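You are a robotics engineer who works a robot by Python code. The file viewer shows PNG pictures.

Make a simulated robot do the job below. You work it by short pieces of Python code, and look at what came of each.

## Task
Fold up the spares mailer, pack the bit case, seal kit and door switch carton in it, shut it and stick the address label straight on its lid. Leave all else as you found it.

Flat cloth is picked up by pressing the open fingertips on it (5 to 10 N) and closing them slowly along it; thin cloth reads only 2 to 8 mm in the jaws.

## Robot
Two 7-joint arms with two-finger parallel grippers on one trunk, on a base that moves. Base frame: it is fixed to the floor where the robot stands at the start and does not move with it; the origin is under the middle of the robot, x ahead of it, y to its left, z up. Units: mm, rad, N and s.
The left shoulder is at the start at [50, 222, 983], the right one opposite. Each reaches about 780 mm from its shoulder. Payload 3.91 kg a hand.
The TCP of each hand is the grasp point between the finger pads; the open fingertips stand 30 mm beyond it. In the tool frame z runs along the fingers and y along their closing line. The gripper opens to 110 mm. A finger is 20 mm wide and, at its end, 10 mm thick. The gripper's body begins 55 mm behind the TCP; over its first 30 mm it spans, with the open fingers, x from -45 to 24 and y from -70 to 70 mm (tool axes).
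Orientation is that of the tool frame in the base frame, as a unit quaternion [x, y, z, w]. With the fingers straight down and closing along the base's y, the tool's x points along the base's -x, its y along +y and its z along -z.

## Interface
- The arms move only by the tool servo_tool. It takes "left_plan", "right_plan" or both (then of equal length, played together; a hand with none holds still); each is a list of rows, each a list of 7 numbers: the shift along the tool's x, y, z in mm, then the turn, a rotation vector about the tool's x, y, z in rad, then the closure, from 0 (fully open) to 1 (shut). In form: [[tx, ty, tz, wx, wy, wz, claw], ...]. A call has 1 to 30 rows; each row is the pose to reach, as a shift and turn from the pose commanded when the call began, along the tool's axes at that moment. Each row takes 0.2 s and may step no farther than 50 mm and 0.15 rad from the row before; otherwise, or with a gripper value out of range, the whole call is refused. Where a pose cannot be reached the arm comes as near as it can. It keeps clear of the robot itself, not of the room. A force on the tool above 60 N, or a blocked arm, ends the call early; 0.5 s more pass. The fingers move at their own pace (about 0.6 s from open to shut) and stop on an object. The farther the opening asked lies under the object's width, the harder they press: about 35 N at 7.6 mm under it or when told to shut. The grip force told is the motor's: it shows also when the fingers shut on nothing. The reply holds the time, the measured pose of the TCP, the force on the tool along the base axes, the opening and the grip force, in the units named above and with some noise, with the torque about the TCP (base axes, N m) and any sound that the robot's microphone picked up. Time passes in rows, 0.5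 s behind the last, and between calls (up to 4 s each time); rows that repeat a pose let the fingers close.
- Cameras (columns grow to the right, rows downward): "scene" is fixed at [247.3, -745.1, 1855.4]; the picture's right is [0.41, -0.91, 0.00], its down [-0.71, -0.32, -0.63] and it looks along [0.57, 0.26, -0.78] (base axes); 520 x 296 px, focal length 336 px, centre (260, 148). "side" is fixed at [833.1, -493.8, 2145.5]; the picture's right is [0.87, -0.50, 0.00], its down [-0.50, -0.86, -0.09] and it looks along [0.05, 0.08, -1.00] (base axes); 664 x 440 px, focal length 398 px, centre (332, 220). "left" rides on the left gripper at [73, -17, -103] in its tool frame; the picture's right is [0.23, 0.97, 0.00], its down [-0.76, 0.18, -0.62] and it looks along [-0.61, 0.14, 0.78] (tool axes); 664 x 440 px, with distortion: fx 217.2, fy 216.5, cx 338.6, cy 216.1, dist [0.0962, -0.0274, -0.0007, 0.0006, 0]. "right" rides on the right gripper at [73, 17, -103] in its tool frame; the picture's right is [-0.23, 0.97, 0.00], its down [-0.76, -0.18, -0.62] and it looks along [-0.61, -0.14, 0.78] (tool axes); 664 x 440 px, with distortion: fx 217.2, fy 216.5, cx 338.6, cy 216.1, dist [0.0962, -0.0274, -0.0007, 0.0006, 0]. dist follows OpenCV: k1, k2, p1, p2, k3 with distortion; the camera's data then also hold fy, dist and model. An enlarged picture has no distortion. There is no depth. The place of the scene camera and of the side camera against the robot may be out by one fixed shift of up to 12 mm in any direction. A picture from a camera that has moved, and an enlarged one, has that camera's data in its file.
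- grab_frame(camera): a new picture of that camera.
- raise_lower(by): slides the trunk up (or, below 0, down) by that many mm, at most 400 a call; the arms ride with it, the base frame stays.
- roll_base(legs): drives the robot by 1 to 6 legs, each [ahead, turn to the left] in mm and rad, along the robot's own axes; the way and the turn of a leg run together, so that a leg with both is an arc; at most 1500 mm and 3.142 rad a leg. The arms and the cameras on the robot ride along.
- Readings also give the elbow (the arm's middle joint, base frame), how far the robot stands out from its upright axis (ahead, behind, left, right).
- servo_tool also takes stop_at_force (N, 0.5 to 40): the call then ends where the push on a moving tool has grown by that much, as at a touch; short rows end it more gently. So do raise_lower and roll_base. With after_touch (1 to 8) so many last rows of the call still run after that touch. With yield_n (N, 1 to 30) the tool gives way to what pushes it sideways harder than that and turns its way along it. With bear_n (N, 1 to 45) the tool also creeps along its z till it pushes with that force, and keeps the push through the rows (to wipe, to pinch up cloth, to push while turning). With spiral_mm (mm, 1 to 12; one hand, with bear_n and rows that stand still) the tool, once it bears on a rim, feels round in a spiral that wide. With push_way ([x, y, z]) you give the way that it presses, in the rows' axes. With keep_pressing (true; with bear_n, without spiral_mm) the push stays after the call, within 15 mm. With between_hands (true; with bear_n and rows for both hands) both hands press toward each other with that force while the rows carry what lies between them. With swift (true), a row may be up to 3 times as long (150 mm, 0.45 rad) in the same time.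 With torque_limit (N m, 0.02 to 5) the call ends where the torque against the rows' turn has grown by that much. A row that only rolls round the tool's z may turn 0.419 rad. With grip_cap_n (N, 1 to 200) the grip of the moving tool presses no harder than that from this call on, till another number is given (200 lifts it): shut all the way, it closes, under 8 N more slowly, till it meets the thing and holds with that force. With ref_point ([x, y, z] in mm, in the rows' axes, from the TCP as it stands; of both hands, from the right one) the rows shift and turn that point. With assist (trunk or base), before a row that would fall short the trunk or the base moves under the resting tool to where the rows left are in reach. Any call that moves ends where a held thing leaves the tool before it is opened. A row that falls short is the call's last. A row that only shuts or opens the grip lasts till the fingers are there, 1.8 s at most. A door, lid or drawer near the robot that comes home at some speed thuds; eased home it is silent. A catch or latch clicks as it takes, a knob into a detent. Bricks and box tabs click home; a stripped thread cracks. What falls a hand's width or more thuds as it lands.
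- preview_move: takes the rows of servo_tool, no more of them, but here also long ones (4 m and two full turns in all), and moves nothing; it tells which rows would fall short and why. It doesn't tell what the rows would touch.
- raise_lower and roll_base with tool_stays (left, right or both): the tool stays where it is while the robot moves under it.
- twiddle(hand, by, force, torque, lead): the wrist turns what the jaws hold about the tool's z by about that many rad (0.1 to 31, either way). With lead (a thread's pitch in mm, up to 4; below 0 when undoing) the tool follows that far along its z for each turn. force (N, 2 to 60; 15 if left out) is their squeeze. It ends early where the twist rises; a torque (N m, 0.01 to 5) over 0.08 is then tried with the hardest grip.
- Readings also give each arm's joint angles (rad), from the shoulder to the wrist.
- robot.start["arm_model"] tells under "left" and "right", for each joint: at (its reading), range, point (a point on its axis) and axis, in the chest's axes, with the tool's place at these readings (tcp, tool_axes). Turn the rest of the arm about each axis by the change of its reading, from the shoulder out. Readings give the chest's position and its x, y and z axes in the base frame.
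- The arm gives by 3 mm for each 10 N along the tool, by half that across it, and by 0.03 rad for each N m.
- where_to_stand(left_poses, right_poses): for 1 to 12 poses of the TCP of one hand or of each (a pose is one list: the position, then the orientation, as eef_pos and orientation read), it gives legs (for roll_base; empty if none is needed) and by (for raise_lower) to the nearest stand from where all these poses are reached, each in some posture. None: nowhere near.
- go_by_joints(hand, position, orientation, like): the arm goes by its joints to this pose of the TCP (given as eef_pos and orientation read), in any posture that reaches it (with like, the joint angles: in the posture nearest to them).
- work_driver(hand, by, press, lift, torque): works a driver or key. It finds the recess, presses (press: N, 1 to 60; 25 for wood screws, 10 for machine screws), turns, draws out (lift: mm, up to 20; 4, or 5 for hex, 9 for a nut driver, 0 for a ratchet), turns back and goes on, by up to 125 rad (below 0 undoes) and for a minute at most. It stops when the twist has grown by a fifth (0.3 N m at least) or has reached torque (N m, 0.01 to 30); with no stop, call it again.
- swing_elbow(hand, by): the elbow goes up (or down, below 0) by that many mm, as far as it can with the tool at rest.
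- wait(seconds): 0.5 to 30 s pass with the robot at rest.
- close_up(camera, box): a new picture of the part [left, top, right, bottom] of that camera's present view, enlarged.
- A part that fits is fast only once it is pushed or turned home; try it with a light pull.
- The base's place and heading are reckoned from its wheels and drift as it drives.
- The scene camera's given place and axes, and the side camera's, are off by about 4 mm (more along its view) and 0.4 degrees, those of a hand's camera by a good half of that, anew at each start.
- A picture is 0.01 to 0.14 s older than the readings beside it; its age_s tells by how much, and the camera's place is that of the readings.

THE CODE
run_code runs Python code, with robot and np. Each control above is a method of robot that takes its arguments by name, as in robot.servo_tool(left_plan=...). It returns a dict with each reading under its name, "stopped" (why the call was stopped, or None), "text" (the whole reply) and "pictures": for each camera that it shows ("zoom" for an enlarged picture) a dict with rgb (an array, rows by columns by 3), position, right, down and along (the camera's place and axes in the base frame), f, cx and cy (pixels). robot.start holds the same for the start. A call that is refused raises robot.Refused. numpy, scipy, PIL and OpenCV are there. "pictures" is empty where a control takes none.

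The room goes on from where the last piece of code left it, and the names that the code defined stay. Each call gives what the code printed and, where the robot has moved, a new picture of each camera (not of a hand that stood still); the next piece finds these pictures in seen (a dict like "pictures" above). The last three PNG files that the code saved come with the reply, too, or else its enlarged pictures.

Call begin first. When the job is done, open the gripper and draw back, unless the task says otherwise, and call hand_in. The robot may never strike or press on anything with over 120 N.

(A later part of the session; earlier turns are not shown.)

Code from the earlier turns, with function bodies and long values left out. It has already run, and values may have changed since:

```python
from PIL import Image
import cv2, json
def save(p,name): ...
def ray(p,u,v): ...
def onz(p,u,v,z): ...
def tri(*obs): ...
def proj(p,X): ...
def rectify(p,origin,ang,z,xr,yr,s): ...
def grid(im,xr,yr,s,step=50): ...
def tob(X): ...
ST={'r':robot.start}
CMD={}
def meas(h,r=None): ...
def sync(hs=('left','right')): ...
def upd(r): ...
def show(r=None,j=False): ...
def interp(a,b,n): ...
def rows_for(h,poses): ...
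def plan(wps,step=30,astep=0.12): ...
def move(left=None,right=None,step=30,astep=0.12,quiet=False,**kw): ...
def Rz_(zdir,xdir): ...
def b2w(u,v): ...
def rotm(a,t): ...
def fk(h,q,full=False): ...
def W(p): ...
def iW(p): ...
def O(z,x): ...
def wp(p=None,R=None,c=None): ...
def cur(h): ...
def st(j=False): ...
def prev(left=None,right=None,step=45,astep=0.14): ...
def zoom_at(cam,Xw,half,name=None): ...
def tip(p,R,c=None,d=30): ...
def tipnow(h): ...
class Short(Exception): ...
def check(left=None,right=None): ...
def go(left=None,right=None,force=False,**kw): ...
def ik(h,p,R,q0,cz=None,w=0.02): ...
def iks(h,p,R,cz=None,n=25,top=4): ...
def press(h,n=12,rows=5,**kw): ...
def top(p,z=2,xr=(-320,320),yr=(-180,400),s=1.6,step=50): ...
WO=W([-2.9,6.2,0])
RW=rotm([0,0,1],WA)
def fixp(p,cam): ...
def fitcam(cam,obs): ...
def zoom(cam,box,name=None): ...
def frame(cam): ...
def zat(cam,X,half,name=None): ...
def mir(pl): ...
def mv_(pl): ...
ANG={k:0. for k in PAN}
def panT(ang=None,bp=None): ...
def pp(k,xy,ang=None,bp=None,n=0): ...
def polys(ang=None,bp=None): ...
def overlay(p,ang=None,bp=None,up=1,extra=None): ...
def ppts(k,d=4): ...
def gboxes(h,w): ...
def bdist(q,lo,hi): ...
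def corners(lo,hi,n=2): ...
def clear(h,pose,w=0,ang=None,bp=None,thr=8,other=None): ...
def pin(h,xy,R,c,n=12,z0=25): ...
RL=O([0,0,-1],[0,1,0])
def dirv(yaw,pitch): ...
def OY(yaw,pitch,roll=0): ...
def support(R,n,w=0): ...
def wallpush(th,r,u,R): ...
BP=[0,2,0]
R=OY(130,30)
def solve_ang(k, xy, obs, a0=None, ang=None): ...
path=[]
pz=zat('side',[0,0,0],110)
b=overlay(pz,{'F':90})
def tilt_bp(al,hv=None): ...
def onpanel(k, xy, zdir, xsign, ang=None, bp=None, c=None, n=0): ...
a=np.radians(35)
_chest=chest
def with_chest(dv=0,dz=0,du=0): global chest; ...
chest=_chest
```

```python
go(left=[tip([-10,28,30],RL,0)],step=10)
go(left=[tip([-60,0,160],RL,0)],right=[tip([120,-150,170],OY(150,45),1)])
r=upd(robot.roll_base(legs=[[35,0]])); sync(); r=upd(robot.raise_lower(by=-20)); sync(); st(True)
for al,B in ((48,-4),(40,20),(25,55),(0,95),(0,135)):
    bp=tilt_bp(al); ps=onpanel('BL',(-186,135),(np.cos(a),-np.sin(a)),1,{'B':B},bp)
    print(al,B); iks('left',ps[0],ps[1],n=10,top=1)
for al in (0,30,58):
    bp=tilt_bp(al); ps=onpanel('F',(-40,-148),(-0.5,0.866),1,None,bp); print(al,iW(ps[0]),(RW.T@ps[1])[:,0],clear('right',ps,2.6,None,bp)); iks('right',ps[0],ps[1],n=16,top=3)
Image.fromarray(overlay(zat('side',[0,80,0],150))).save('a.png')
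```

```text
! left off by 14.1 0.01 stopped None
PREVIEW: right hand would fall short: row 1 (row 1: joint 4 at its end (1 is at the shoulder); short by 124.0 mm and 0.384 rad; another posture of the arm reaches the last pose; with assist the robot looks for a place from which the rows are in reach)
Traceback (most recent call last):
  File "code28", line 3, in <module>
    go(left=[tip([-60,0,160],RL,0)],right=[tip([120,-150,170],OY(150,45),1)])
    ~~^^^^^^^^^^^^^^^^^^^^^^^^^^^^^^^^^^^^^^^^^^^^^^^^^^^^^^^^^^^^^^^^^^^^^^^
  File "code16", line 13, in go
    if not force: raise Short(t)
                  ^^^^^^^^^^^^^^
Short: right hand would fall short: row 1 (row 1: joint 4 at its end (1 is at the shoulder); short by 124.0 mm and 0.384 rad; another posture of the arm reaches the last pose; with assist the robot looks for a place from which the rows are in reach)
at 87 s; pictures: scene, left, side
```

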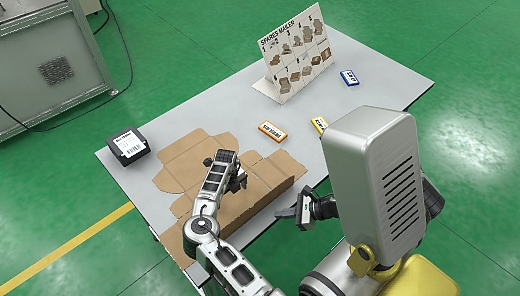

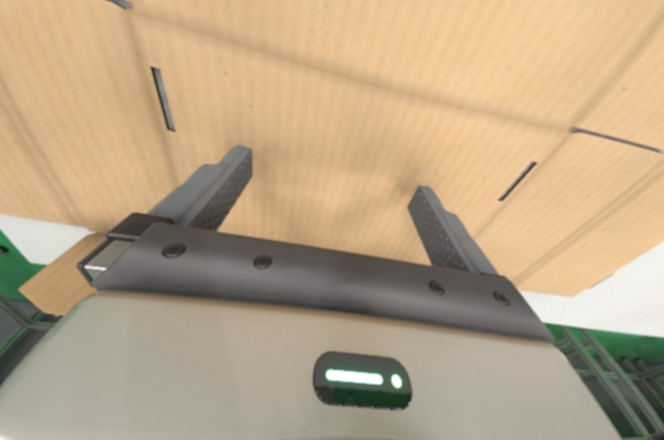

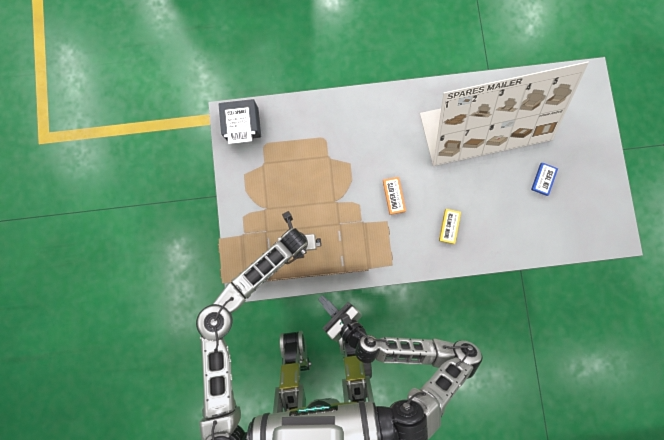

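```python
sync()
go(left=[tip([-60,0,160],RL,0)])
go(right=[tip([60,-140,130],OY(160,30),1),tip([100,-70,150],OY(180,45),1)]); st(True)
r=upd(robot.roll_base(legs=[[35,0]])); sync(); r=upd(robot.raise_lower(by=-20)); sync(); st(True)
for al,B in ((48,-4),(40,20),(25,55),(0,95),(0,135)):
    bp=tilt_bp(al); ps=onpanel('BL',(-186,135),(np.cos(a),-np.sin(a)),1,{'B':B},bp)
    print(al,B); iks('left',ps[0],ps[1],n=10,top=1)
for al in (0,30,58):
    bp=tilt_bp(al); ps=onpanel('F',(-40,-148),(-0.5,0.866),1,None,bp); print(al,iW(ps[0]),(RW.T@ps[1])[:,0],clear('right',ps,2.6,None,bp)); iks('right',ps[0],ps[1],n=16,top=3)
Image.fromarray(overlay(zat('side',[0,80,0],150))).save('a.png')
Image.fromarray(overlay(frame('left'),up=1.5)).save('b.png')
```

```text
left tcp [-61.2   1.  191.1] z [-0.0, -0.0, -1.0] x [-0.0, 1.0, -0.0] F [ 0.4  0.6 -0.2] w 110.3 gf 0.0 elb [-289.6 -169.9  383.6] ('q', [1.759, 0.311, -1.702, 1.337, -1.377, 1.552, 0.995])
right tcp [122.8 -70.6 171.5] z [-0.71, -0.0, -0.71] x [-0.71, 0.0, 0.71] F [0.5 0.3 0.7] w 0.0 gf 21.3 elb [ 434.6 -255.1  432.8] ('q', [2.129, 0.829, -2.405, 1.878, -0.424, 0.654, -1.328])
t 92.7 stopped None chest [   9.4 -500.7  332.7]
left tcp [-61.8  36.6 170.4] z [-0.0, -0.0, -1.0] x [-0.0, 1.0, -0.0] F [-0.6 -0.4 -0.2] w 110.3 gf 0.1 elb [-292.3 -140.3  366.8] ('q', [1.754, 0.312, -1.698, 1.34, -1.382, 1.55, 0.997])
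right tcp [121.4 -36.1 150.5] z [-0.71, 0.0, -0.7] x [-0.7, -0.0, 0.71] F [ 0.5  0.4 -0.1] w 0.0 gf 21.6 elb [ 436.5 -217.6  410.7] ('q', [2.121, 0.831, -2.4, 1.878, -0.431, 0.651, -1.328])
t 94.8 stopped None chest [   8.8 -465.4  314.5]
48 -4
  margin 0.03 [1.46, 0.34, -1.79, 0.29, -0.32, 1.98, -1.07] elbow [-300.4 -135.9  279.2]
40 20
  margin 0.32 [1.47, 0.55, -1.63, 0.69, -0.52, 1.68, -1.19] elbow [-357.1 -159.   285.7]
25 55
  margin 0.61 [1.36, 0.69, -1.47, 0.96, -0.71, 1.4, -1.38] elbow [-392.9 -185.4  265.8]
0 95
  margin 0.85 [1.19, 0.74, -1.41, 1.05, -0.76, 1.15, -1.67] elbow [-403.4 -204.4  230.7]
0 135
  margin 0.86 [0.58, 0.88, -0.79, 1.51, -1.07, 0.75, -2.14] elbow [-436.8 -301.2  154.8]
0 [-40.  -78.3  67.2] [-0.9  0.   0.5] [(0.0, 'fin+', 'F'), (-0.0, 'fin-', 'F'), (0.0, 'tip+', 'F'), (-0.0, 'tip-', 'F')]
  margin 0.61 [0.92, 0.35, -1.09, 1.83, -1.96, 1.4, -0.3] elbow [ 312.3 -177.1  149.4]
  margin 0.41 [1.83, 0.3, -2.16, 1.83, -1.27, 0.52, -0.25] elbow [ 298.  -128.2  378.3]
  margin 0.40 [0.73, 0.23, -0.86, 1.83, -2.12, 1.61, -0.4] elbow [ 279.2 -205.4  104.6]
30 [ -40.  -111.7   58.9] [-0.9 -0.2  0.4] [(-0.0, 'fin+', 'F'), (-0.0, 'fin-', 'F'), (-0.0, 'tip+', 'F'), (-0.0, 'tip-', 'F')]
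  margin 0.19 [0.72, 0.4, -1.21, 2.2, -2.67, 1.37, -0.22] elbow [ 326.  -219.5  107.4]
  margin 0.04 [2.16, -0.13, -2.53, 2.2, 0.16, -0.63, -1.53] elbow [ 174.6 -159.2  463.5]
  margin 0.04 [0.36, 0.2, -0.87, 2.2, -2.82, 1.53, -0.61] elbow [ 271.2 -296.    42.6]
58 [ -40.  -135.3   36.9] [-0.9 -0.4  0.3] [(0.0, 'fin+', 'F'), (-0.0, 'fin-', 'F'), (0.0, 'tip+', 'F'), (-0.0, 'tip-', 'F')]
  margin 0.28 [1.14, 0.35, -2.02, 2.24, -0.22, -1.39, -2.73] elbow [ 310.2 -153.4  188.4]
  margin 0.17 [1.59, 0.02, -2.4, 2.24, -0.04, -1.47, -2.16] elbow [ 215.8 -113.7  305.5]
  margin 0.09 [0.47, 0.44, -1.41, 2.24, -0.34, -1.21, 2.91] elbow [ 337.7 -281.1   68.8]
at 95 s; pictures: scene, right, left, side, a.png, b.png
```

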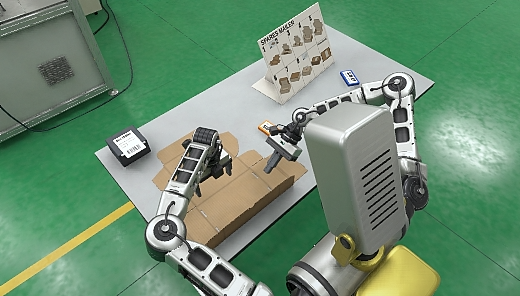

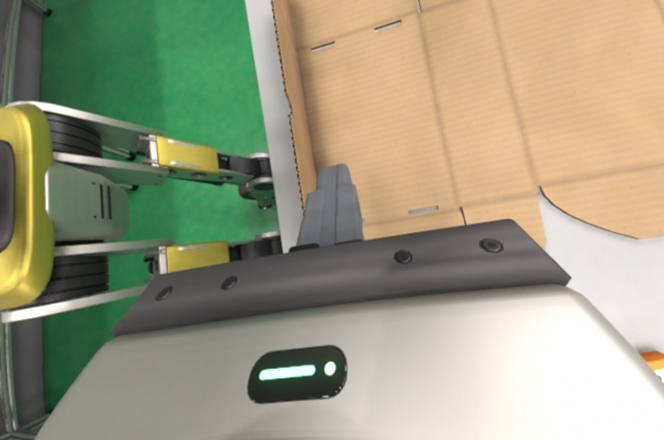

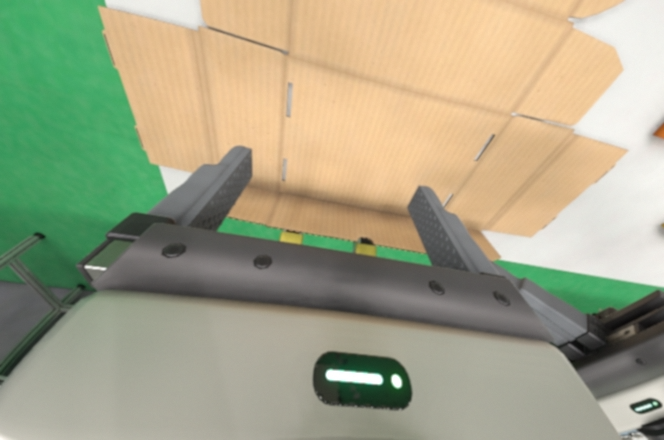

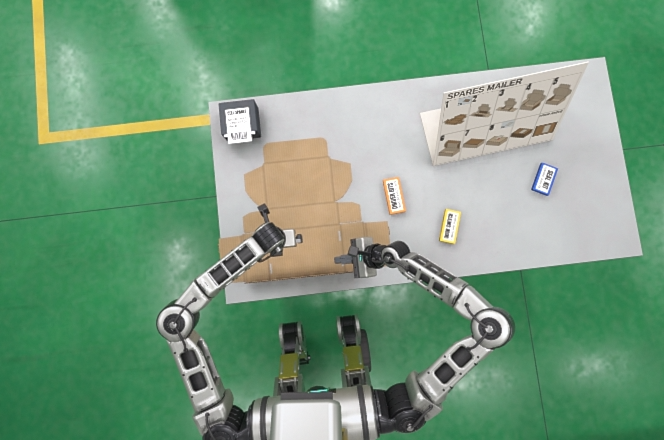

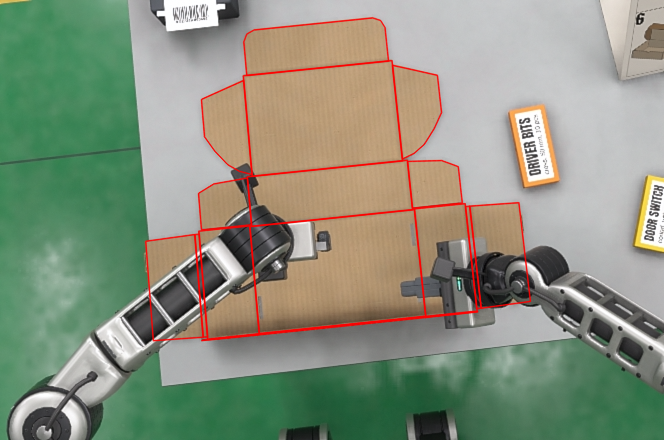

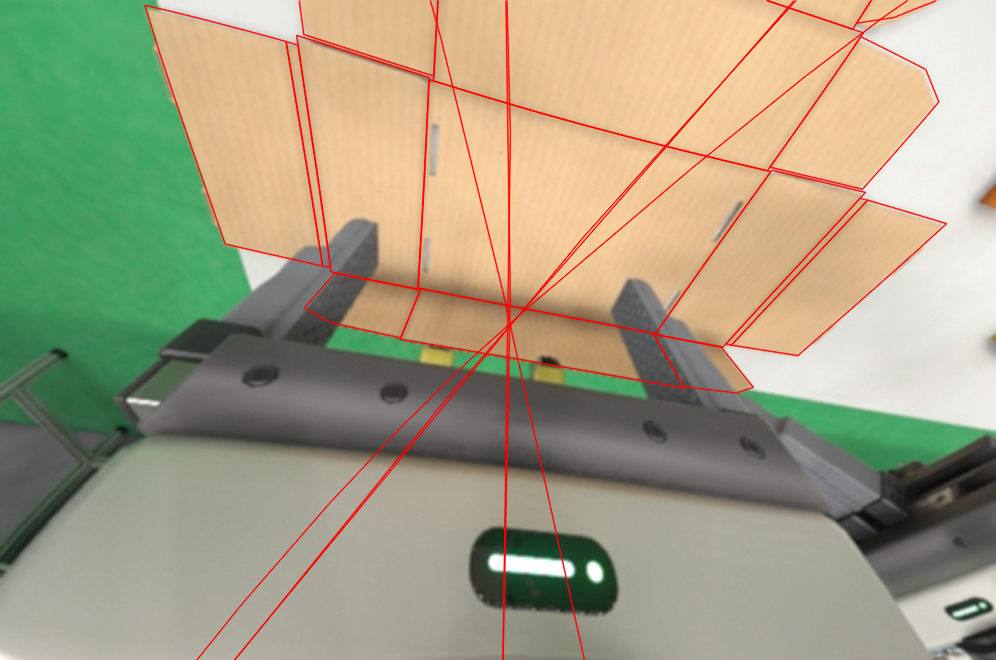

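```python
def overlay(p,ang=None,bp=None,up=1,keys=None):
    im=np.asarray(p['rgb']).astype(np.uint8).copy()
    if up!=1: im=cv2.resize(im,None,fx=up,fy=up,interpolation=cv2.INTER_CUBIC)
    for k,pl in polys(ang,bp).items():
        if keys and k not in keys: continue
        pts=np.concatenate([np.linspace(pl[i],pl[(i+1)%len(pl)],12) for i in range(len(pl))])
        Xw=WO+pts@RW.T; D=Xw-p['position']; ok=(D@np.array(p['along']))/np.linalg.norm(D,axis=1)>0.47
        uv=(proj(p,Xw)+0.5)*up-0.5
        for i in range(len(uv)-1):
            if ok[i] and ok[i+1] and abs(uv[i:i+2]).max()<1e4: cv2.line(im,tuple(int(x) for x in uv[i]*16),tuple(int(x) for x in uv[i+1]*16),(255,0,0),1,cv2.LINE_AA,4)
    return im
def claw(w): return float(np.clip(1-w/110,0,1))
def back(ps,d,c=None): return (ps[0]-ps[1][:,2]*d,ps[1],ps[2] if c is None else c)
def unpin(h,d=25):
    sync([h]); move(**{h:[(CMD[h][0]-CMD[h][1][:,2]*(d+12),None,None)]},step=12,quiet=True); sync([h])
ANG['F']=90
Rl0=O([0.82,-0.25,-0.5],[0.3,0.9,0.1])
go(left=[tip([-200,0,200],O([0.4,0,-1],[0,1,0]),claw(40)),tip([-300,40,200],Rl0,claw(40))]); 
gF=lambda al,c=None: onpanel('F',(-30,-154),(-0.707,0.707),1,None,tilt_bp(al),c)
print(clear('right',gF(0),2.6),clear('right',gF(60),2.6,None,tilt_bp(60)))
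go(right=[back(gF(0),70,claw(36))]); go(right=[gF(0,claw(36))],step=15); st(True)
print(check(right=[gF(al) for al in range(10,61,10)]))
Image.fromarray(overlay(zat('right',[-40,-80,60],150))).save('a.png')
```

```text
[(-0.0, 'fin+', 'F'), (-0.0, 'fin-', 'F'), (-0.0, 'tip+', 'F'), (-0.0, 'tip-', 'F'), (3.7, 'motor', 'F')] [(0.0, 'fin+', 'F'), (-0.0, 'fin-', 'F'), (0.0, 'tip+', 'F'), (-0.0, 'tip-', 'F'), (3.7, 'motor', 'F')]
left tcp [-323.4   46.2  216. ] z [0.83, -0.25, -0.5] x [0.34, 0.94, 0.09] F [-0.3 -0.6  0.7] w 39.9 gf 0.0 elb [-388.3 -172.8  319.7] ('q', [1.613, 0.67, -1.782, 0.431, -0.438, 2.023, -0.452])
right tcp [-28.5 -81.   70.6] z [-0.71, -0.01, -0.71] x [-0.71, -0.0, 0.71] F [ 0.6  0.6 -0.4] w 36.1 gf 0.2 elb [ 324.4 -135.3  384.3] ('q', [1.871, 0.389, -2.318, 1.911, -0.667, 0.168, -0.929])
t 101.4 stopped None chest [   8.7 -465.6  315.7]
(True, 'every row is in reach')
at 101 s; pictures: scene, right, left, side, a.png
```

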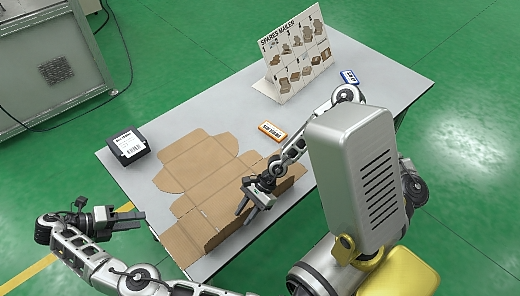

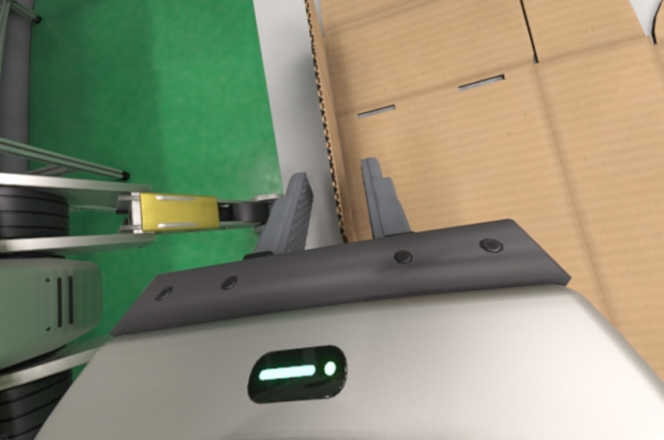

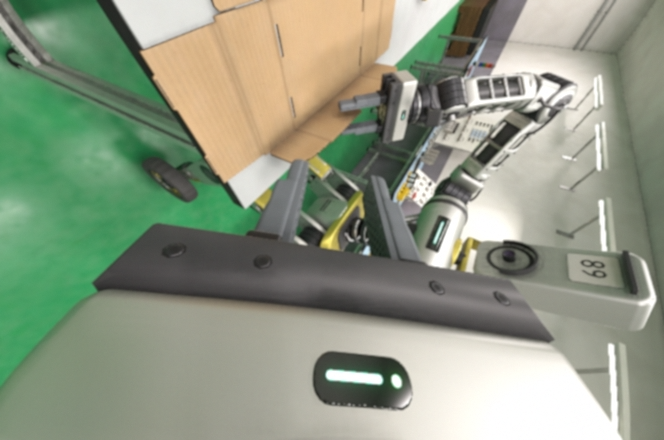

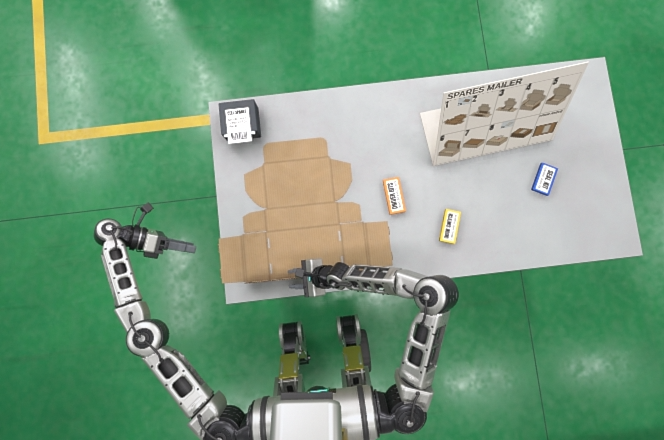

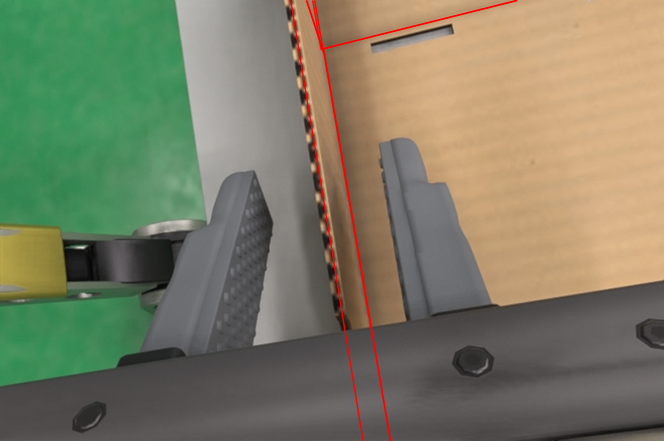

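```python
go(left=[tip([-330,20,200],Rl0,claw(40))])
go(right=[gF(0,1.0),gF(0,1.0),gF(0,1.0)],grip_cap_n=40); st()
def gFl(al):
    p,R_,c=gF(al,1.0); return (p+[0,0,2.5*min(1,al/10)],R_,c)
go(right=[gFl(al) for al in range(5,61,5)],step=10,astep=0.05); st(True)
Image.fromarray(overlay(zat('side',[0,80,100],150),{'F':80,'B':-4},tilt_bp(50))).save('a.png')
Image.fromarray(overlay(frame('left'),{'F':80,'B':-4},tilt_bp(50),up=1.5)).save('b.png')
```

```text
left tcp [-355.7   27.8  215.6] z [0.83, -0.26, -0.5] x [0.34, 0.94, 0.09] F [-0.  -0.2  0.4] w 39.9 gf 0.0 elb [-400.7 -190.3  344.8] 
right tcp [-28.4 -80.5  70.6] z [-0.71, 0.0, -0.7] x [-0.7, -0.0, 0.71] F [ 0.3  0.1 -1.1] w 2.9 gf 35.0 elb [ 324.1 -137.   388.1] 
t 103.1 stopped None chest [   9.2 -464.8  320. ]
left tcp [-353.3   28.4  215. ] z [0.83, -0.25, -0.5] x [0.34, 0.94, 0.09] F [-0.2  0.4  0.5] w 39.9 gf 0.0 elb [-402.  -191.5  339.1] ('q', [1.758, 0.705, -2.325, 0.485, -0.059, 2.023, -0.593])
right tcp [ -30.4 -142.1   39.9] z [-0.71, 0.61, -0.36] x [-0.71, -0.61, 0.35] F [-0.9  0.6 -0.6] w 2.9 gf 34.9 elb [ 253.7 -114.   310.9] ('q', [1.62, 0.129, -2.552, 2.269, -0.45, -1.319, -2.065])
t 108.4 stopped None chest [   9.1 -464.8  310.9]
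at 108 s; pictures: scene, right, left, side, a.png, b.png
```

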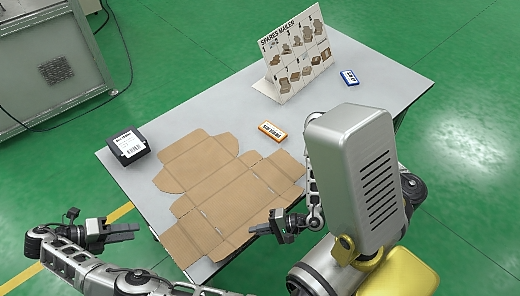

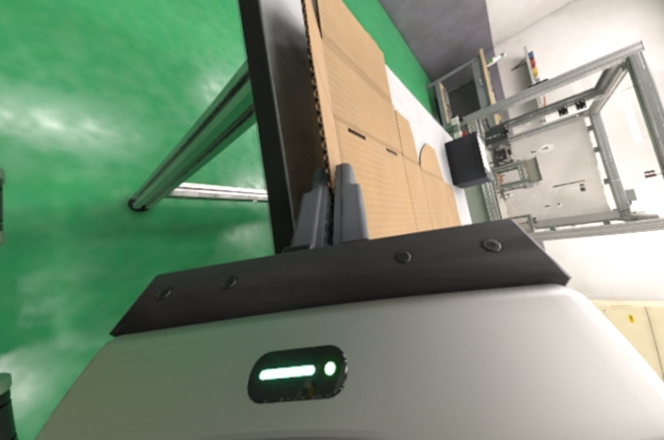

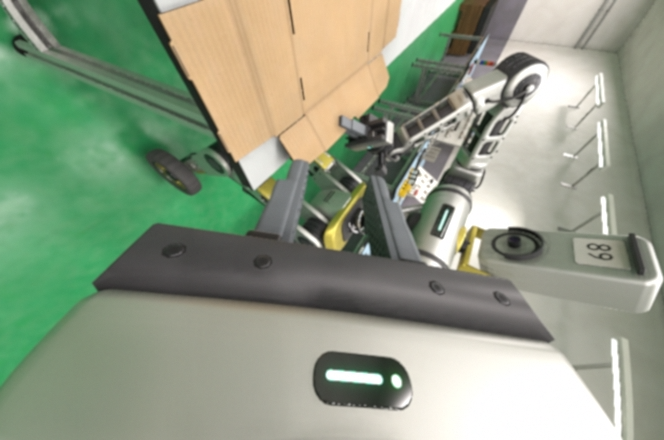

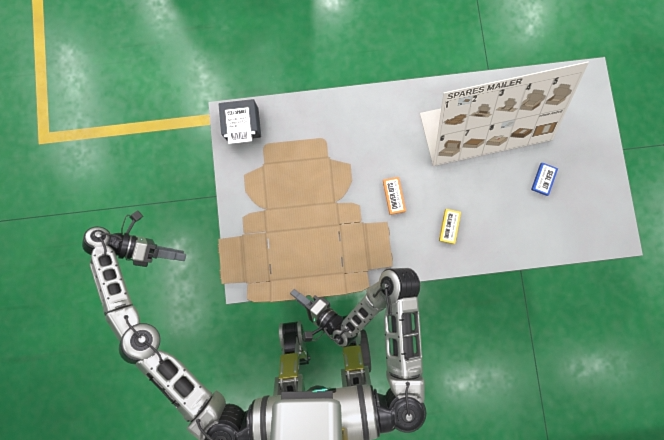

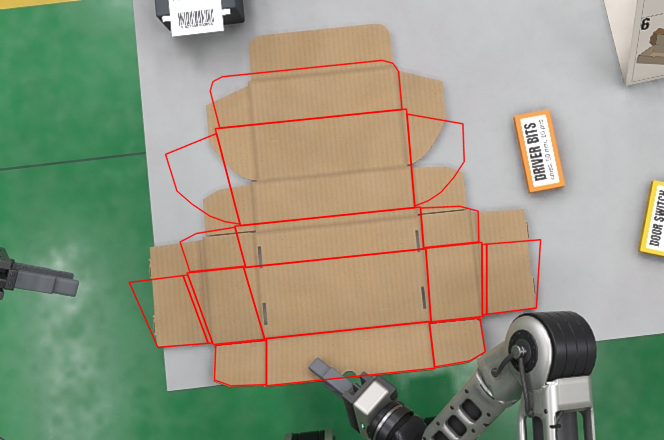

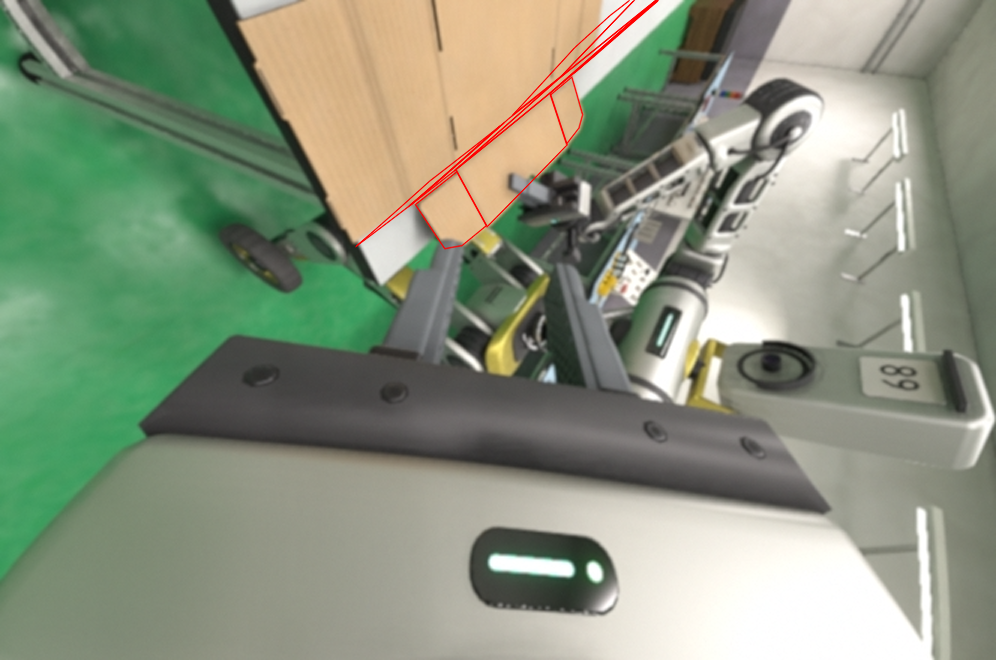

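```python
def ft(h,s=2):
    r=upd(robot.wait(seconds=s)); print(h,'F',RW.T@np.array(r[h+'_contact_force']),'T',np.round(RW.T@np.array(r[h+'_wrist_torque']),3).tolist())
ft('right'); print(ST['r']['text'][:900])
Image.fromarray(overlay(zat('scene',[0,80,0],100),{'F':30},None,up=2)).save('a.png')
zoom('right',[250,0,520,200],'b')
```

```text
right F [ 0.5  0.2 -1.4] T [-0.119, 0.045, 0.0]
t: 110.4
left_eef_pos: [439.4, -240.8, 1016.6]
left_orientation: [0.808, 0.315, 0.227, 0.444]
left_contact_force: [0.3, -0.5, -0.3]
left_mean force: [0.0, -0.05, -0.06]
left_wrist_torque: [0.01, 0.0, 0.03]
left_width: 39.9
left_finger_force: 0.1
left_joint angles: [1.756, 0.705, -2.325, 0.485, -0.059, 2.021, -0.593]
left_elbow: [305.0, -416.7, 1142.4]
right_eef_pos: [662.7, -530.9, 840.5]
right_orientation: [-0.018, 0.824, 0.519, -0.225]
right_contact_force: [0.6, 0.0, -1.4]
right_mean force: [0.01, -0.09, -0.75]
right_wrist_torque: [-0.09, 0.09, 0.0]
right_width: 2.9
right_finger_force: 35.1
right_joint angles: [1.62, 0.129, -2.552, 2.267, -0.452, -1.319, -2.063]
right_elbow: [928.7, -624.4, 1110.1]
trunk travel left (down, up): [-354.0, 128.0]
robot x, y, heading: [566.4, -844.1, 1.155]
stands out: [628.0, 293.0, 562.0, 317.0]
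chest position: [564.8, -840.9, 1112.0]
chest axes: [[0.398
at 110 s; pictures: scene, side, a.png, b.png
```

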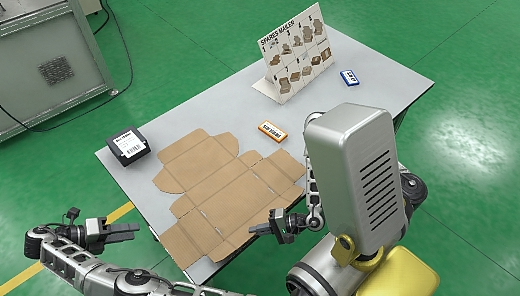

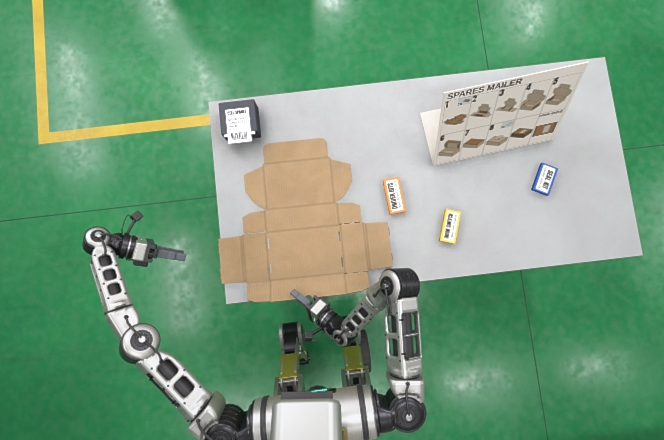

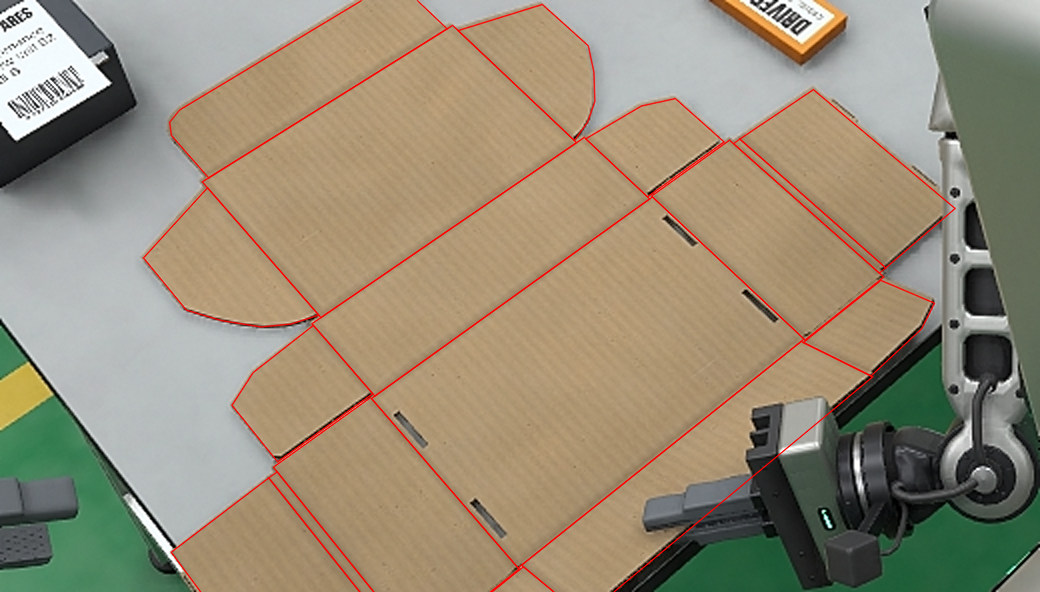

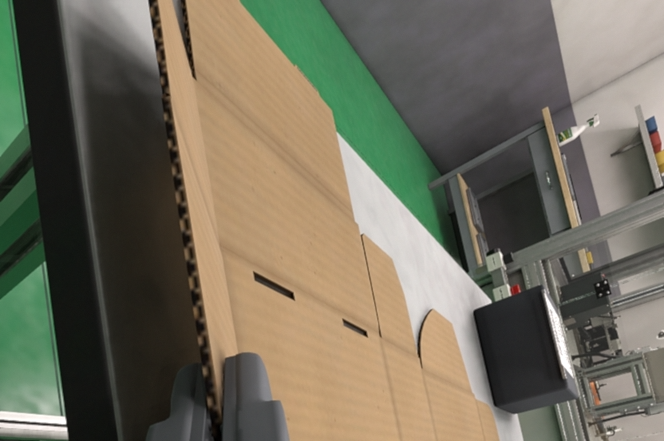

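```python
def gF2(F,bp=None,c=1.0,dz=0):
    p,R_,c=onpanel('F',(-29,-152),(-0.707,0.707),1,{'F':F},bp,c); return (p+[0,0,dz],R_,c)
for F in (60,100,135): print(F,clear('right',gF2(F),2.6,{'F':F}))
go(right=[gF2(F,dz=0.5) for F in range(40,91,10)],step=10,astep=0.05); ft('right',1); print(ST['r']['right_mean force'])
Image.fromarray(overlay(zat('side',[0,80,0],150),{'F':90})).save('a.png')
go(right=[gF2(F,dz=0) for F in range(100,121,10)],step=10,astep=0.05); ft('right',1); print(ST['r']['right_mean force']); st(True)
Image.fromarray(overlay(zat('scene',[0,80,0],100),{'F':120},None,up=1.5)).save('b.png')
```

```text
60 [(0.0, 'fin+', 'F'), (-0.0, 'fin-', 'F'), (0.0, 'tip+', 'F'), (-0.0, 'tip-', 'F'), (1.6, 'motor', 'F')]
100 [(0.0, 'fin+', 'F'), (-0.0, 'fin-', 'F'), (0.0, 'tip+', 'F'), (-0.0, 'tip-', 'F'), (1.6, 'motor', 'F')]
135 [(-0.0, 'fin+', 'F'), (0.0, 'fin-', 'F'), (-0.0, 'tip+', 'F'), (0.0, 'tip-', 'F'), (1.6, 'motor', 'F')]
right F [0.7 0.2 0.8] T [0.14, 0.152, 0.01]
[0.02, -0.45, 0.7]
right F [-0.2  0.6  1.6] T [0.136, 0.161, 0.03]
[0.21, 0.39, 3.3]
left tcp [-354.    29.2  215.8] z [0.83, -0.25, -0.5] x [0.34, 0.94, 0.09] F [-0.1 -0.4  0.2] w 39.9 gf 0.1 elb [-402.  -187.8  338.6] ('q', [1.744, 0.709, -2.281, 0.48, -0.093, 2.025, -0.585])
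right tcp [-26.8 -45.4  63.7] z [-0.71, -0.36, -0.61] x [-0.71, 0.35, 0.61] F [-0.2  0.6  1.6] w 2.9 gf 35.2 elb [ 270.3 -118.5  360.8] ('q', [1.803, 0.206, -2.438, 1.412, 0.168, 0.829, -1.335])
t 120.5 stopped None chest [   8.3 -465.5  311.7]
at 120 s; pictures: scene, right, side, a.png, b.png
```

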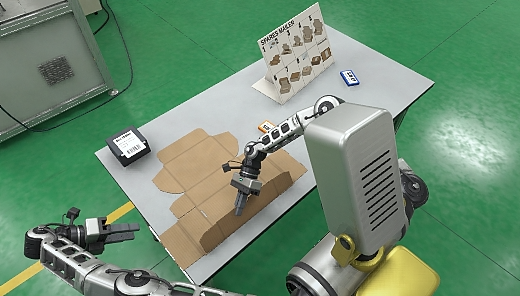

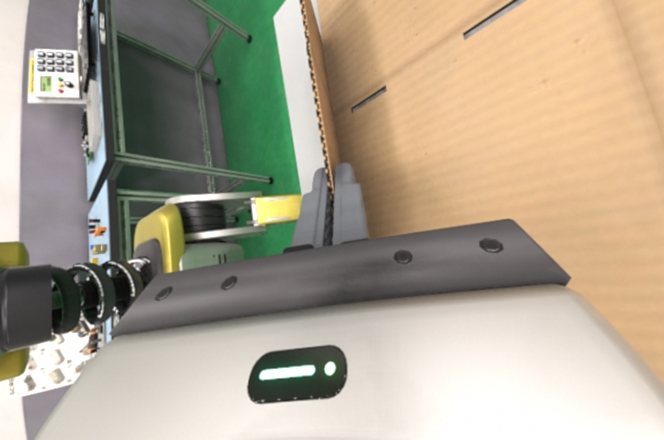

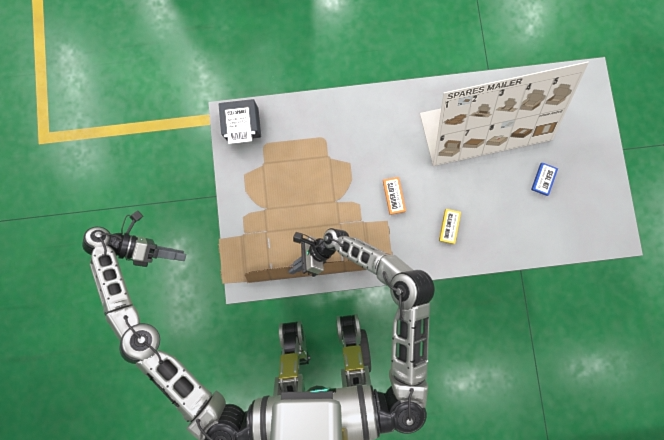

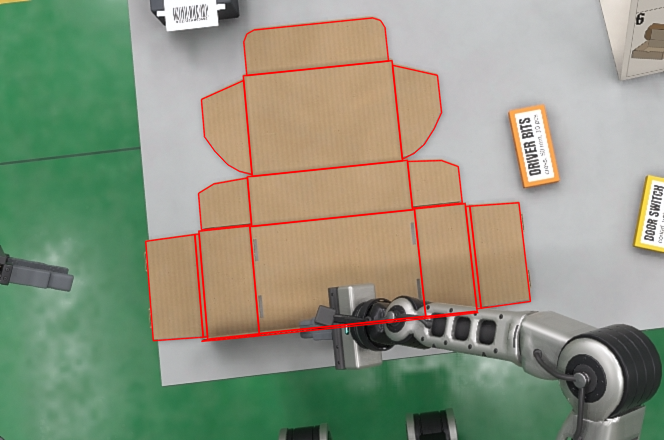

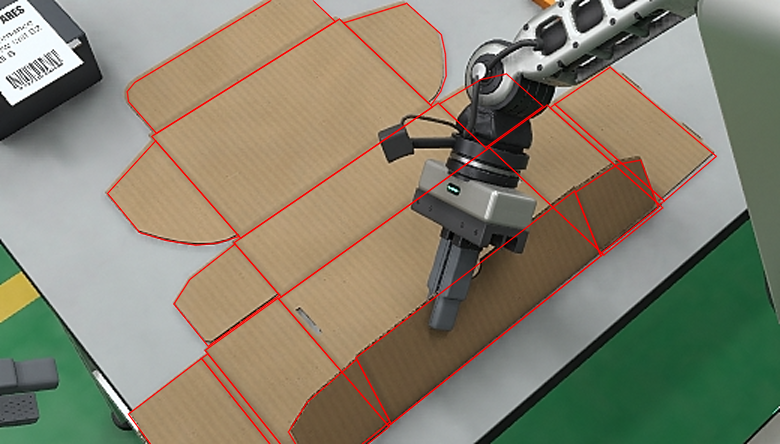

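```python
def mom(h,hp,ax,n=4):
    Ts=[];Fs=[]
    for i in range(n):
        r=upd(robot.wait(seconds=0.5)); Ts.append(RW.T@np.array(r[h+'_wrist_torque'])); Fs.append(RW.T@np.array(r[h+'_mean force']))
    T_=np.mean(Ts,0);F_=np.mean(Fs,0); d=(iW(meas(h)[0])-np.array(hp))/1000
    return round(float((T_+np.cross(d,F_))@np.array(ax)),3),F_
for F in (136,120,105,95,88):
    go(right=[gF2(F,dz=0.5)],step=8,astep=0.05); print(F,mom('right',(0,-79.5,0.7),(1,0,0),3))
```

```text
136 (0.323, array([-0.7,  0.6,  2.5]))
120 (0.1, array([ 0. , -0.4,  0.8]))
105 (0.046, array([-0.8,  0.7,  2.3]))
95 (0.007, array([ 0. , -0. ,  2.7]))
88 (-0.057, array([0.2, 0.2, 2.7]))
at 135 s; pictures: scene, right, side
```

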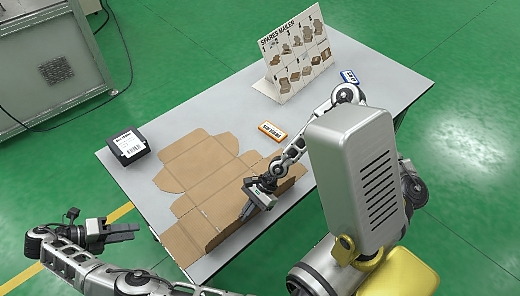

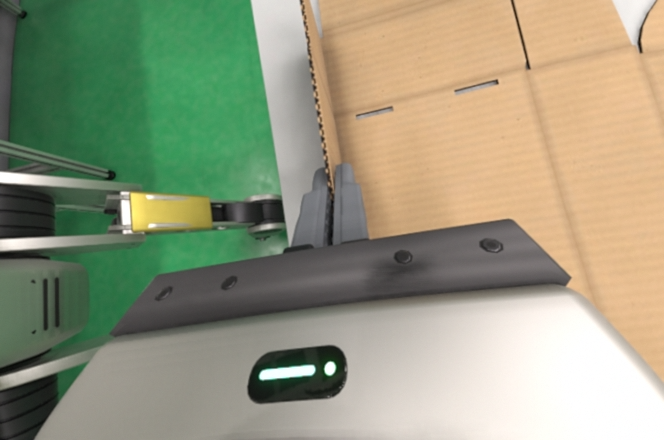

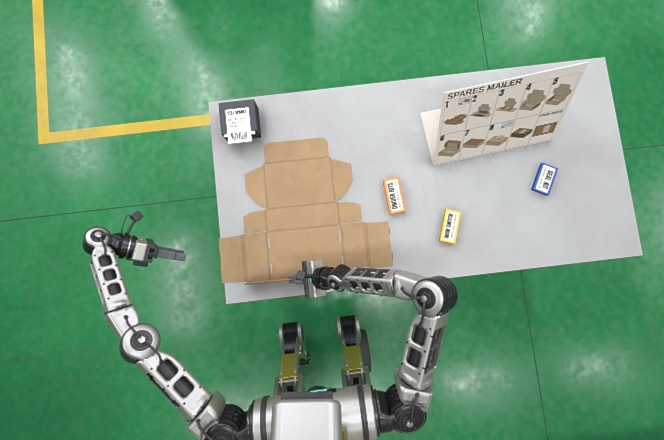

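```python
ANG['F']=93
bps=[[-15,-22,3]]+[[np.interp(s_,[0,1],[-15,-92]),np.interp(s_,[0,1],[-22,-15]),np.interp(s_,[0,1],[3,45])] for s_ in np.linspace(0.1,1,10)]
pth=[gF2(93,None,dz=1.5)]+[gF2(93,b,dz=1.5) for b in bps]
go(left=[tip([-400,-40,200],Rl0,claw(40))])
go(right=pth,step=10,astep=0.05); BP=[-92,-15,45]; st(True)
Image.fromarray(overlay(zat('side',[-100,60,0],150))).save('a.png')
a=np.radians(35)
gB=lambda B,c=None,bp=None: onpanel('BL',(-186,135),(np.cos(a),-np.sin(a)),1,{'B':B},bp,c)
for B in (0,20,45,90,135):
    ps=gB(B); print(B,iW(ps[0]),clear('left',ps,2.6,{'B':B})); iks('left',ps[0],ps[1],n=10,top=2)
```

```text
PREVIEW: left hand would fall short: row 1 (row 1: joint 3, 6 at its end (1 is at the shoulder); short by 35.0 mm and 0.0 rad; the last pose is in reach with the trunk moved by 50.0 mm; with assist the robot looks for a place from which the rows are in reach)
Traceback (most recent call last):
  File "code35", line 5, in <module>
    go(left=[tip([-400,-40,200],Rl0,claw(40))])
    ~~^^^^^^^^^^^^^^^^^^^^^^^^^^^^^^^^^^^^^^^^^
  File "code16", line 13, in go
    if not force: raise Short(t)
                  ^^^^^^^^^^^^^^
Short: left hand would fall short: row 1 (row 1: joint 3, 6 at its end (1 is at the shoulder); short by 35.0 mm and 0.0 rad; the last pose is in reach with the trunk moved by 50.0 mm; with assist the robot looks for a place from which the rows are in reach)
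at 135 s; pictures: scene, side
```

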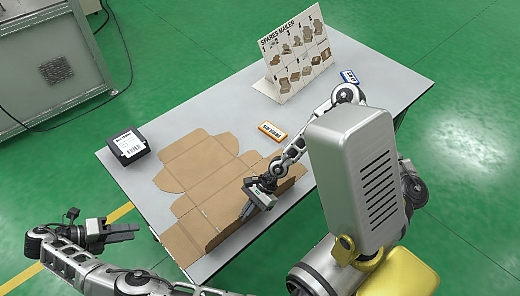

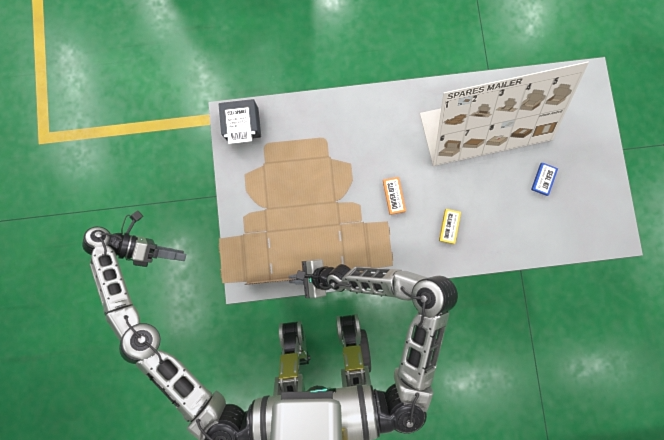

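```python
go(right=pth,step=10,astep=0.05); BP=[-92,-15,45]; st(True)
Image.fromarray(overlay(zat('side',[-100,60,0],150))).save('a.png')
a=np.radians(35)
gB=lambda B,c=None,bp=None: onpanel('BL',(-186,135),(np.cos(a),-np.sin(a)),1,{'B':B},bp,c)
for B in (0,20,45,90,135):
    ps=gB(B); print(B,iW(ps[0]),clear('left',ps,2.6,{'B':B})); iks('left',ps[0],ps[1],n=10,top=2)
```

```text
left tcp [-354.1   29.4  215.7] z [0.83, -0.25, -0.5] x [0.34, 0.94, 0.09] F [0.2 0.2 0.5] w 39.9 gf 0.0 elb [-403.8 -189.2  338.4] ('q', [1.747, 0.707, -2.299, 0.48, -0.079, 2.025, -0.59])
right tcp [-56.3 -89.9  72.1] z [-0.47, -0.53, -0.7] x [-0.53, -0.47, 0.71] F [-0.1  0.6 -0.1] w 2.9 gf 34.9 elb [ 262.5 -117.2  331.7] ('q', [1.656, 0.188, -2.061, 1.381, -0.49, 1.047, -1.621])
t 140.5 stopped None chest [   8.8 -465.   312.1]
0 [-319.   -51.1    0.7] [(0.0, 'fin+', 'BL'), (-0.0, 'fin-', 'BL'), (0.0, 'tip+', 'BL'), (-0.0, 'tip-', 'BL'), (6.7, 'tip-', 'table'), (7.3, 'tip+', 'table')]
  margin 0.28 [0.29, 0.69, -0.14, 0.92, -0.88, 1.73, -0.29] elbow [-403.4 -336.3   96.8]
  margin 0.02 [0.34, 0.42, 0.42, 0.92, -1.42, 1.99, -0.17] elbow [-344.3 -314.5   64.8]
20 [-316.7  -53.3   19. ] [(0.0, 'fin+', 'BL'), (-0.0, 'fin-', 'BL'), (0.0, 'tip+', 'BL'), (-0.0, 'tip-', 'BL')]
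  margin 0.51 [0.19, 0.86, -0.2, 1.21, -0.86, 1.5, -0.47] elbow [-438.  -365.4  122.3]
  margin 0.03 [0.29, 0.37, 0.51, 1.21, -1.59, 1.98, -0.29] elbow [-332.4 -326.7   54.2]
45 [-307.9  -62.1   38.5] [(-0.0, 'fin+', 'BL'), (-0.0, 'fin-', 'BL'), (-0.0, 'tip+', 'BL'), (-0.0, 'tip-', 'BL')]
  margin 0.51 [0.06, 1.15, -0.31, 1.57, 2.35, -1.09, 2.42] elbow [-484.2 -397.2  187.1]
  margin 0.15 [1.68, 0.15, 2.41, 1.57, 1.67, 1.85, -2.07] elbow [-278.2 -127.9  329. ]
90 [-281.2  -88.9   54.2] [(-0.0, 'fin+', 'BL'), (-0.0, 'fin-', 'BL'), (-0.0, 'tip+', 'BL'), (-0.0, 'tip-', 'BL')]
  margin 0.38 [-0.42, 0.87, 0.28, 2.13, -1.66, 0.91, -0.7] elbow [-445.  -481.1  133.6]
  margin 0.13 [-0.57, 1.9, -0.22, 2.13, 1.03, 0.23, -2.87] elbow [-498.7 -358.5  378.5]
135 [-254.4 -115.6   38.5] [(0.0, 'fin+', 'BL'), (-0.0, 'fin-', 'BL'), (0.0, 'tip+', 'BL'), (-0.0, 'tip-', 'BL'), (2.5, 'body', 'IL')]
  margin 0.15 [-0.61, 0.31, 0.27, 2.36, -2.29, 0.71, -1.35] elbow [-307.8 -565.2   69.7]
  margin 0.12 [-0.74, 1.14, -0.03, 2.37, 2.74, 0.41, 0.4] elbow [-483.5 -492.2  206.8]
at 140 s; pictures: scene, right, side, a.png
```

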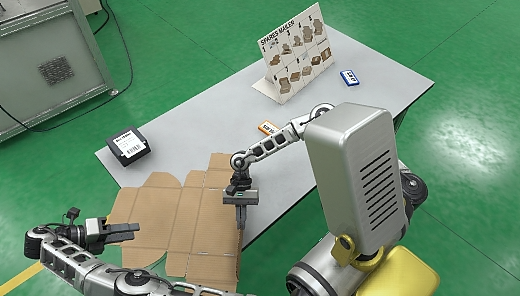

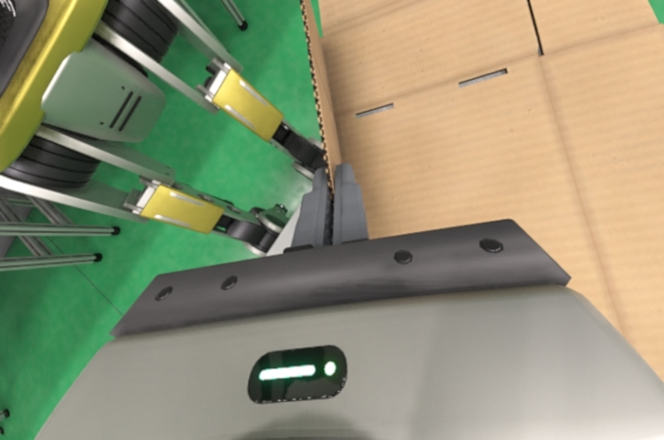

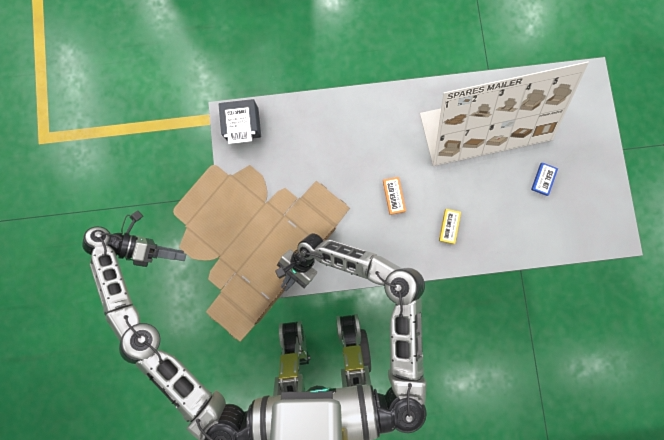

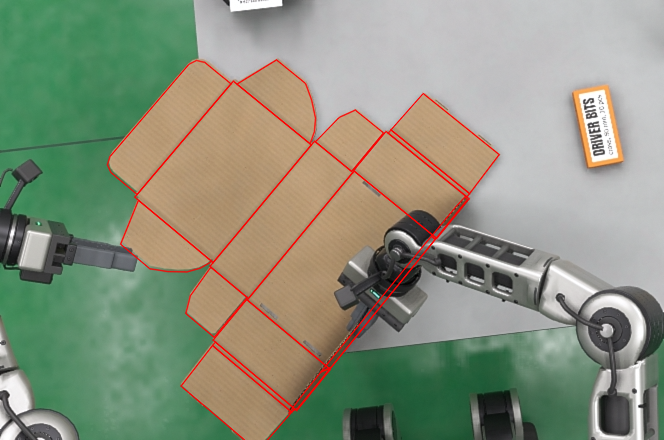

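```python
g0=gF2(93,None,claw(36),dz=1.5)
go(right=[g0,g0]); go(right=[back(g0,70)],step=15)
go(right=[tip([150,-100,220],OY(180,35),1)])
r=upd(robot.raise_lower(by=-60)); sync(); st(True)
pre=back(gB(0,claw(30)),55)
wps=[(pre[0]+RW@np.array([-10,-10,110]),pre[1],pre[2]),pre]
pl=plan({'left':wps})['left']
print([clear('left',q,30) for q in pl if clear('left',q,30)])
go(left=wps); st(True)
Image.fromarray(overlay(frame('left'),up=1.5)).save('a.png')
Image.fromarray(overlay(zat('side',[-150,0,0],120))).save('b.png')
```

```text
left tcp [-354.2   28.3  154.4] z [0.83, -0.25, -0.5] x [0.34, 0.94, 0.09] F [ 0.8 -0.2 -0.2] w 39.9 gf 0.1 elb [-399.4 -186.8  284.4] ('q', [1.763, 0.705, -2.356, 0.494, -0.038, 2.012, -0.606])
right tcp [ 175.4 -100.6  176.1] z [-0.82, -0.0, -0.57] x [-0.57, -0.0, 0.82] F [ 0.3 -0.5 -0.1] w 0.1 gf 28.2 elb [ 510.4 -325.9  298.8] ('q', [2.203, 1.302, -2.171, 2.087, -0.583, 0.939, -1.143])
t 146.0 stopped None chest [   7.2 -465.3  253.1]
[]
left tcp [-374.5  -58.2   -0.2] z [0.99, 0.17, 0.0] x [-0.17, 0.99, 0.01] F [-0.5  0.1  0.7] w 29.8 gf 0.0 elb [-473.5 -289.   187. ] ('q', [1.196, 1.107, -2.075, 0.93, 0.333, 1.684, -0.77])
right tcp [174.4 -98.1 175. ] z [-0.82, -0.01, -0.57] x [-0.57, -0.0, 0.82] F [-0.1 -0.3  0.3] w 0.1 gf 26.9 elb [ 510.4 -325.9  298.8] ('q', [2.19, 1.304, -2.164, 2.087, -0.586, 0.937, -1.145])
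t 148.7 stopped None chest [   8.7 -465.4  253.4]
at 149 s; pictures: scene, right, left, side, a.png, b.png
```

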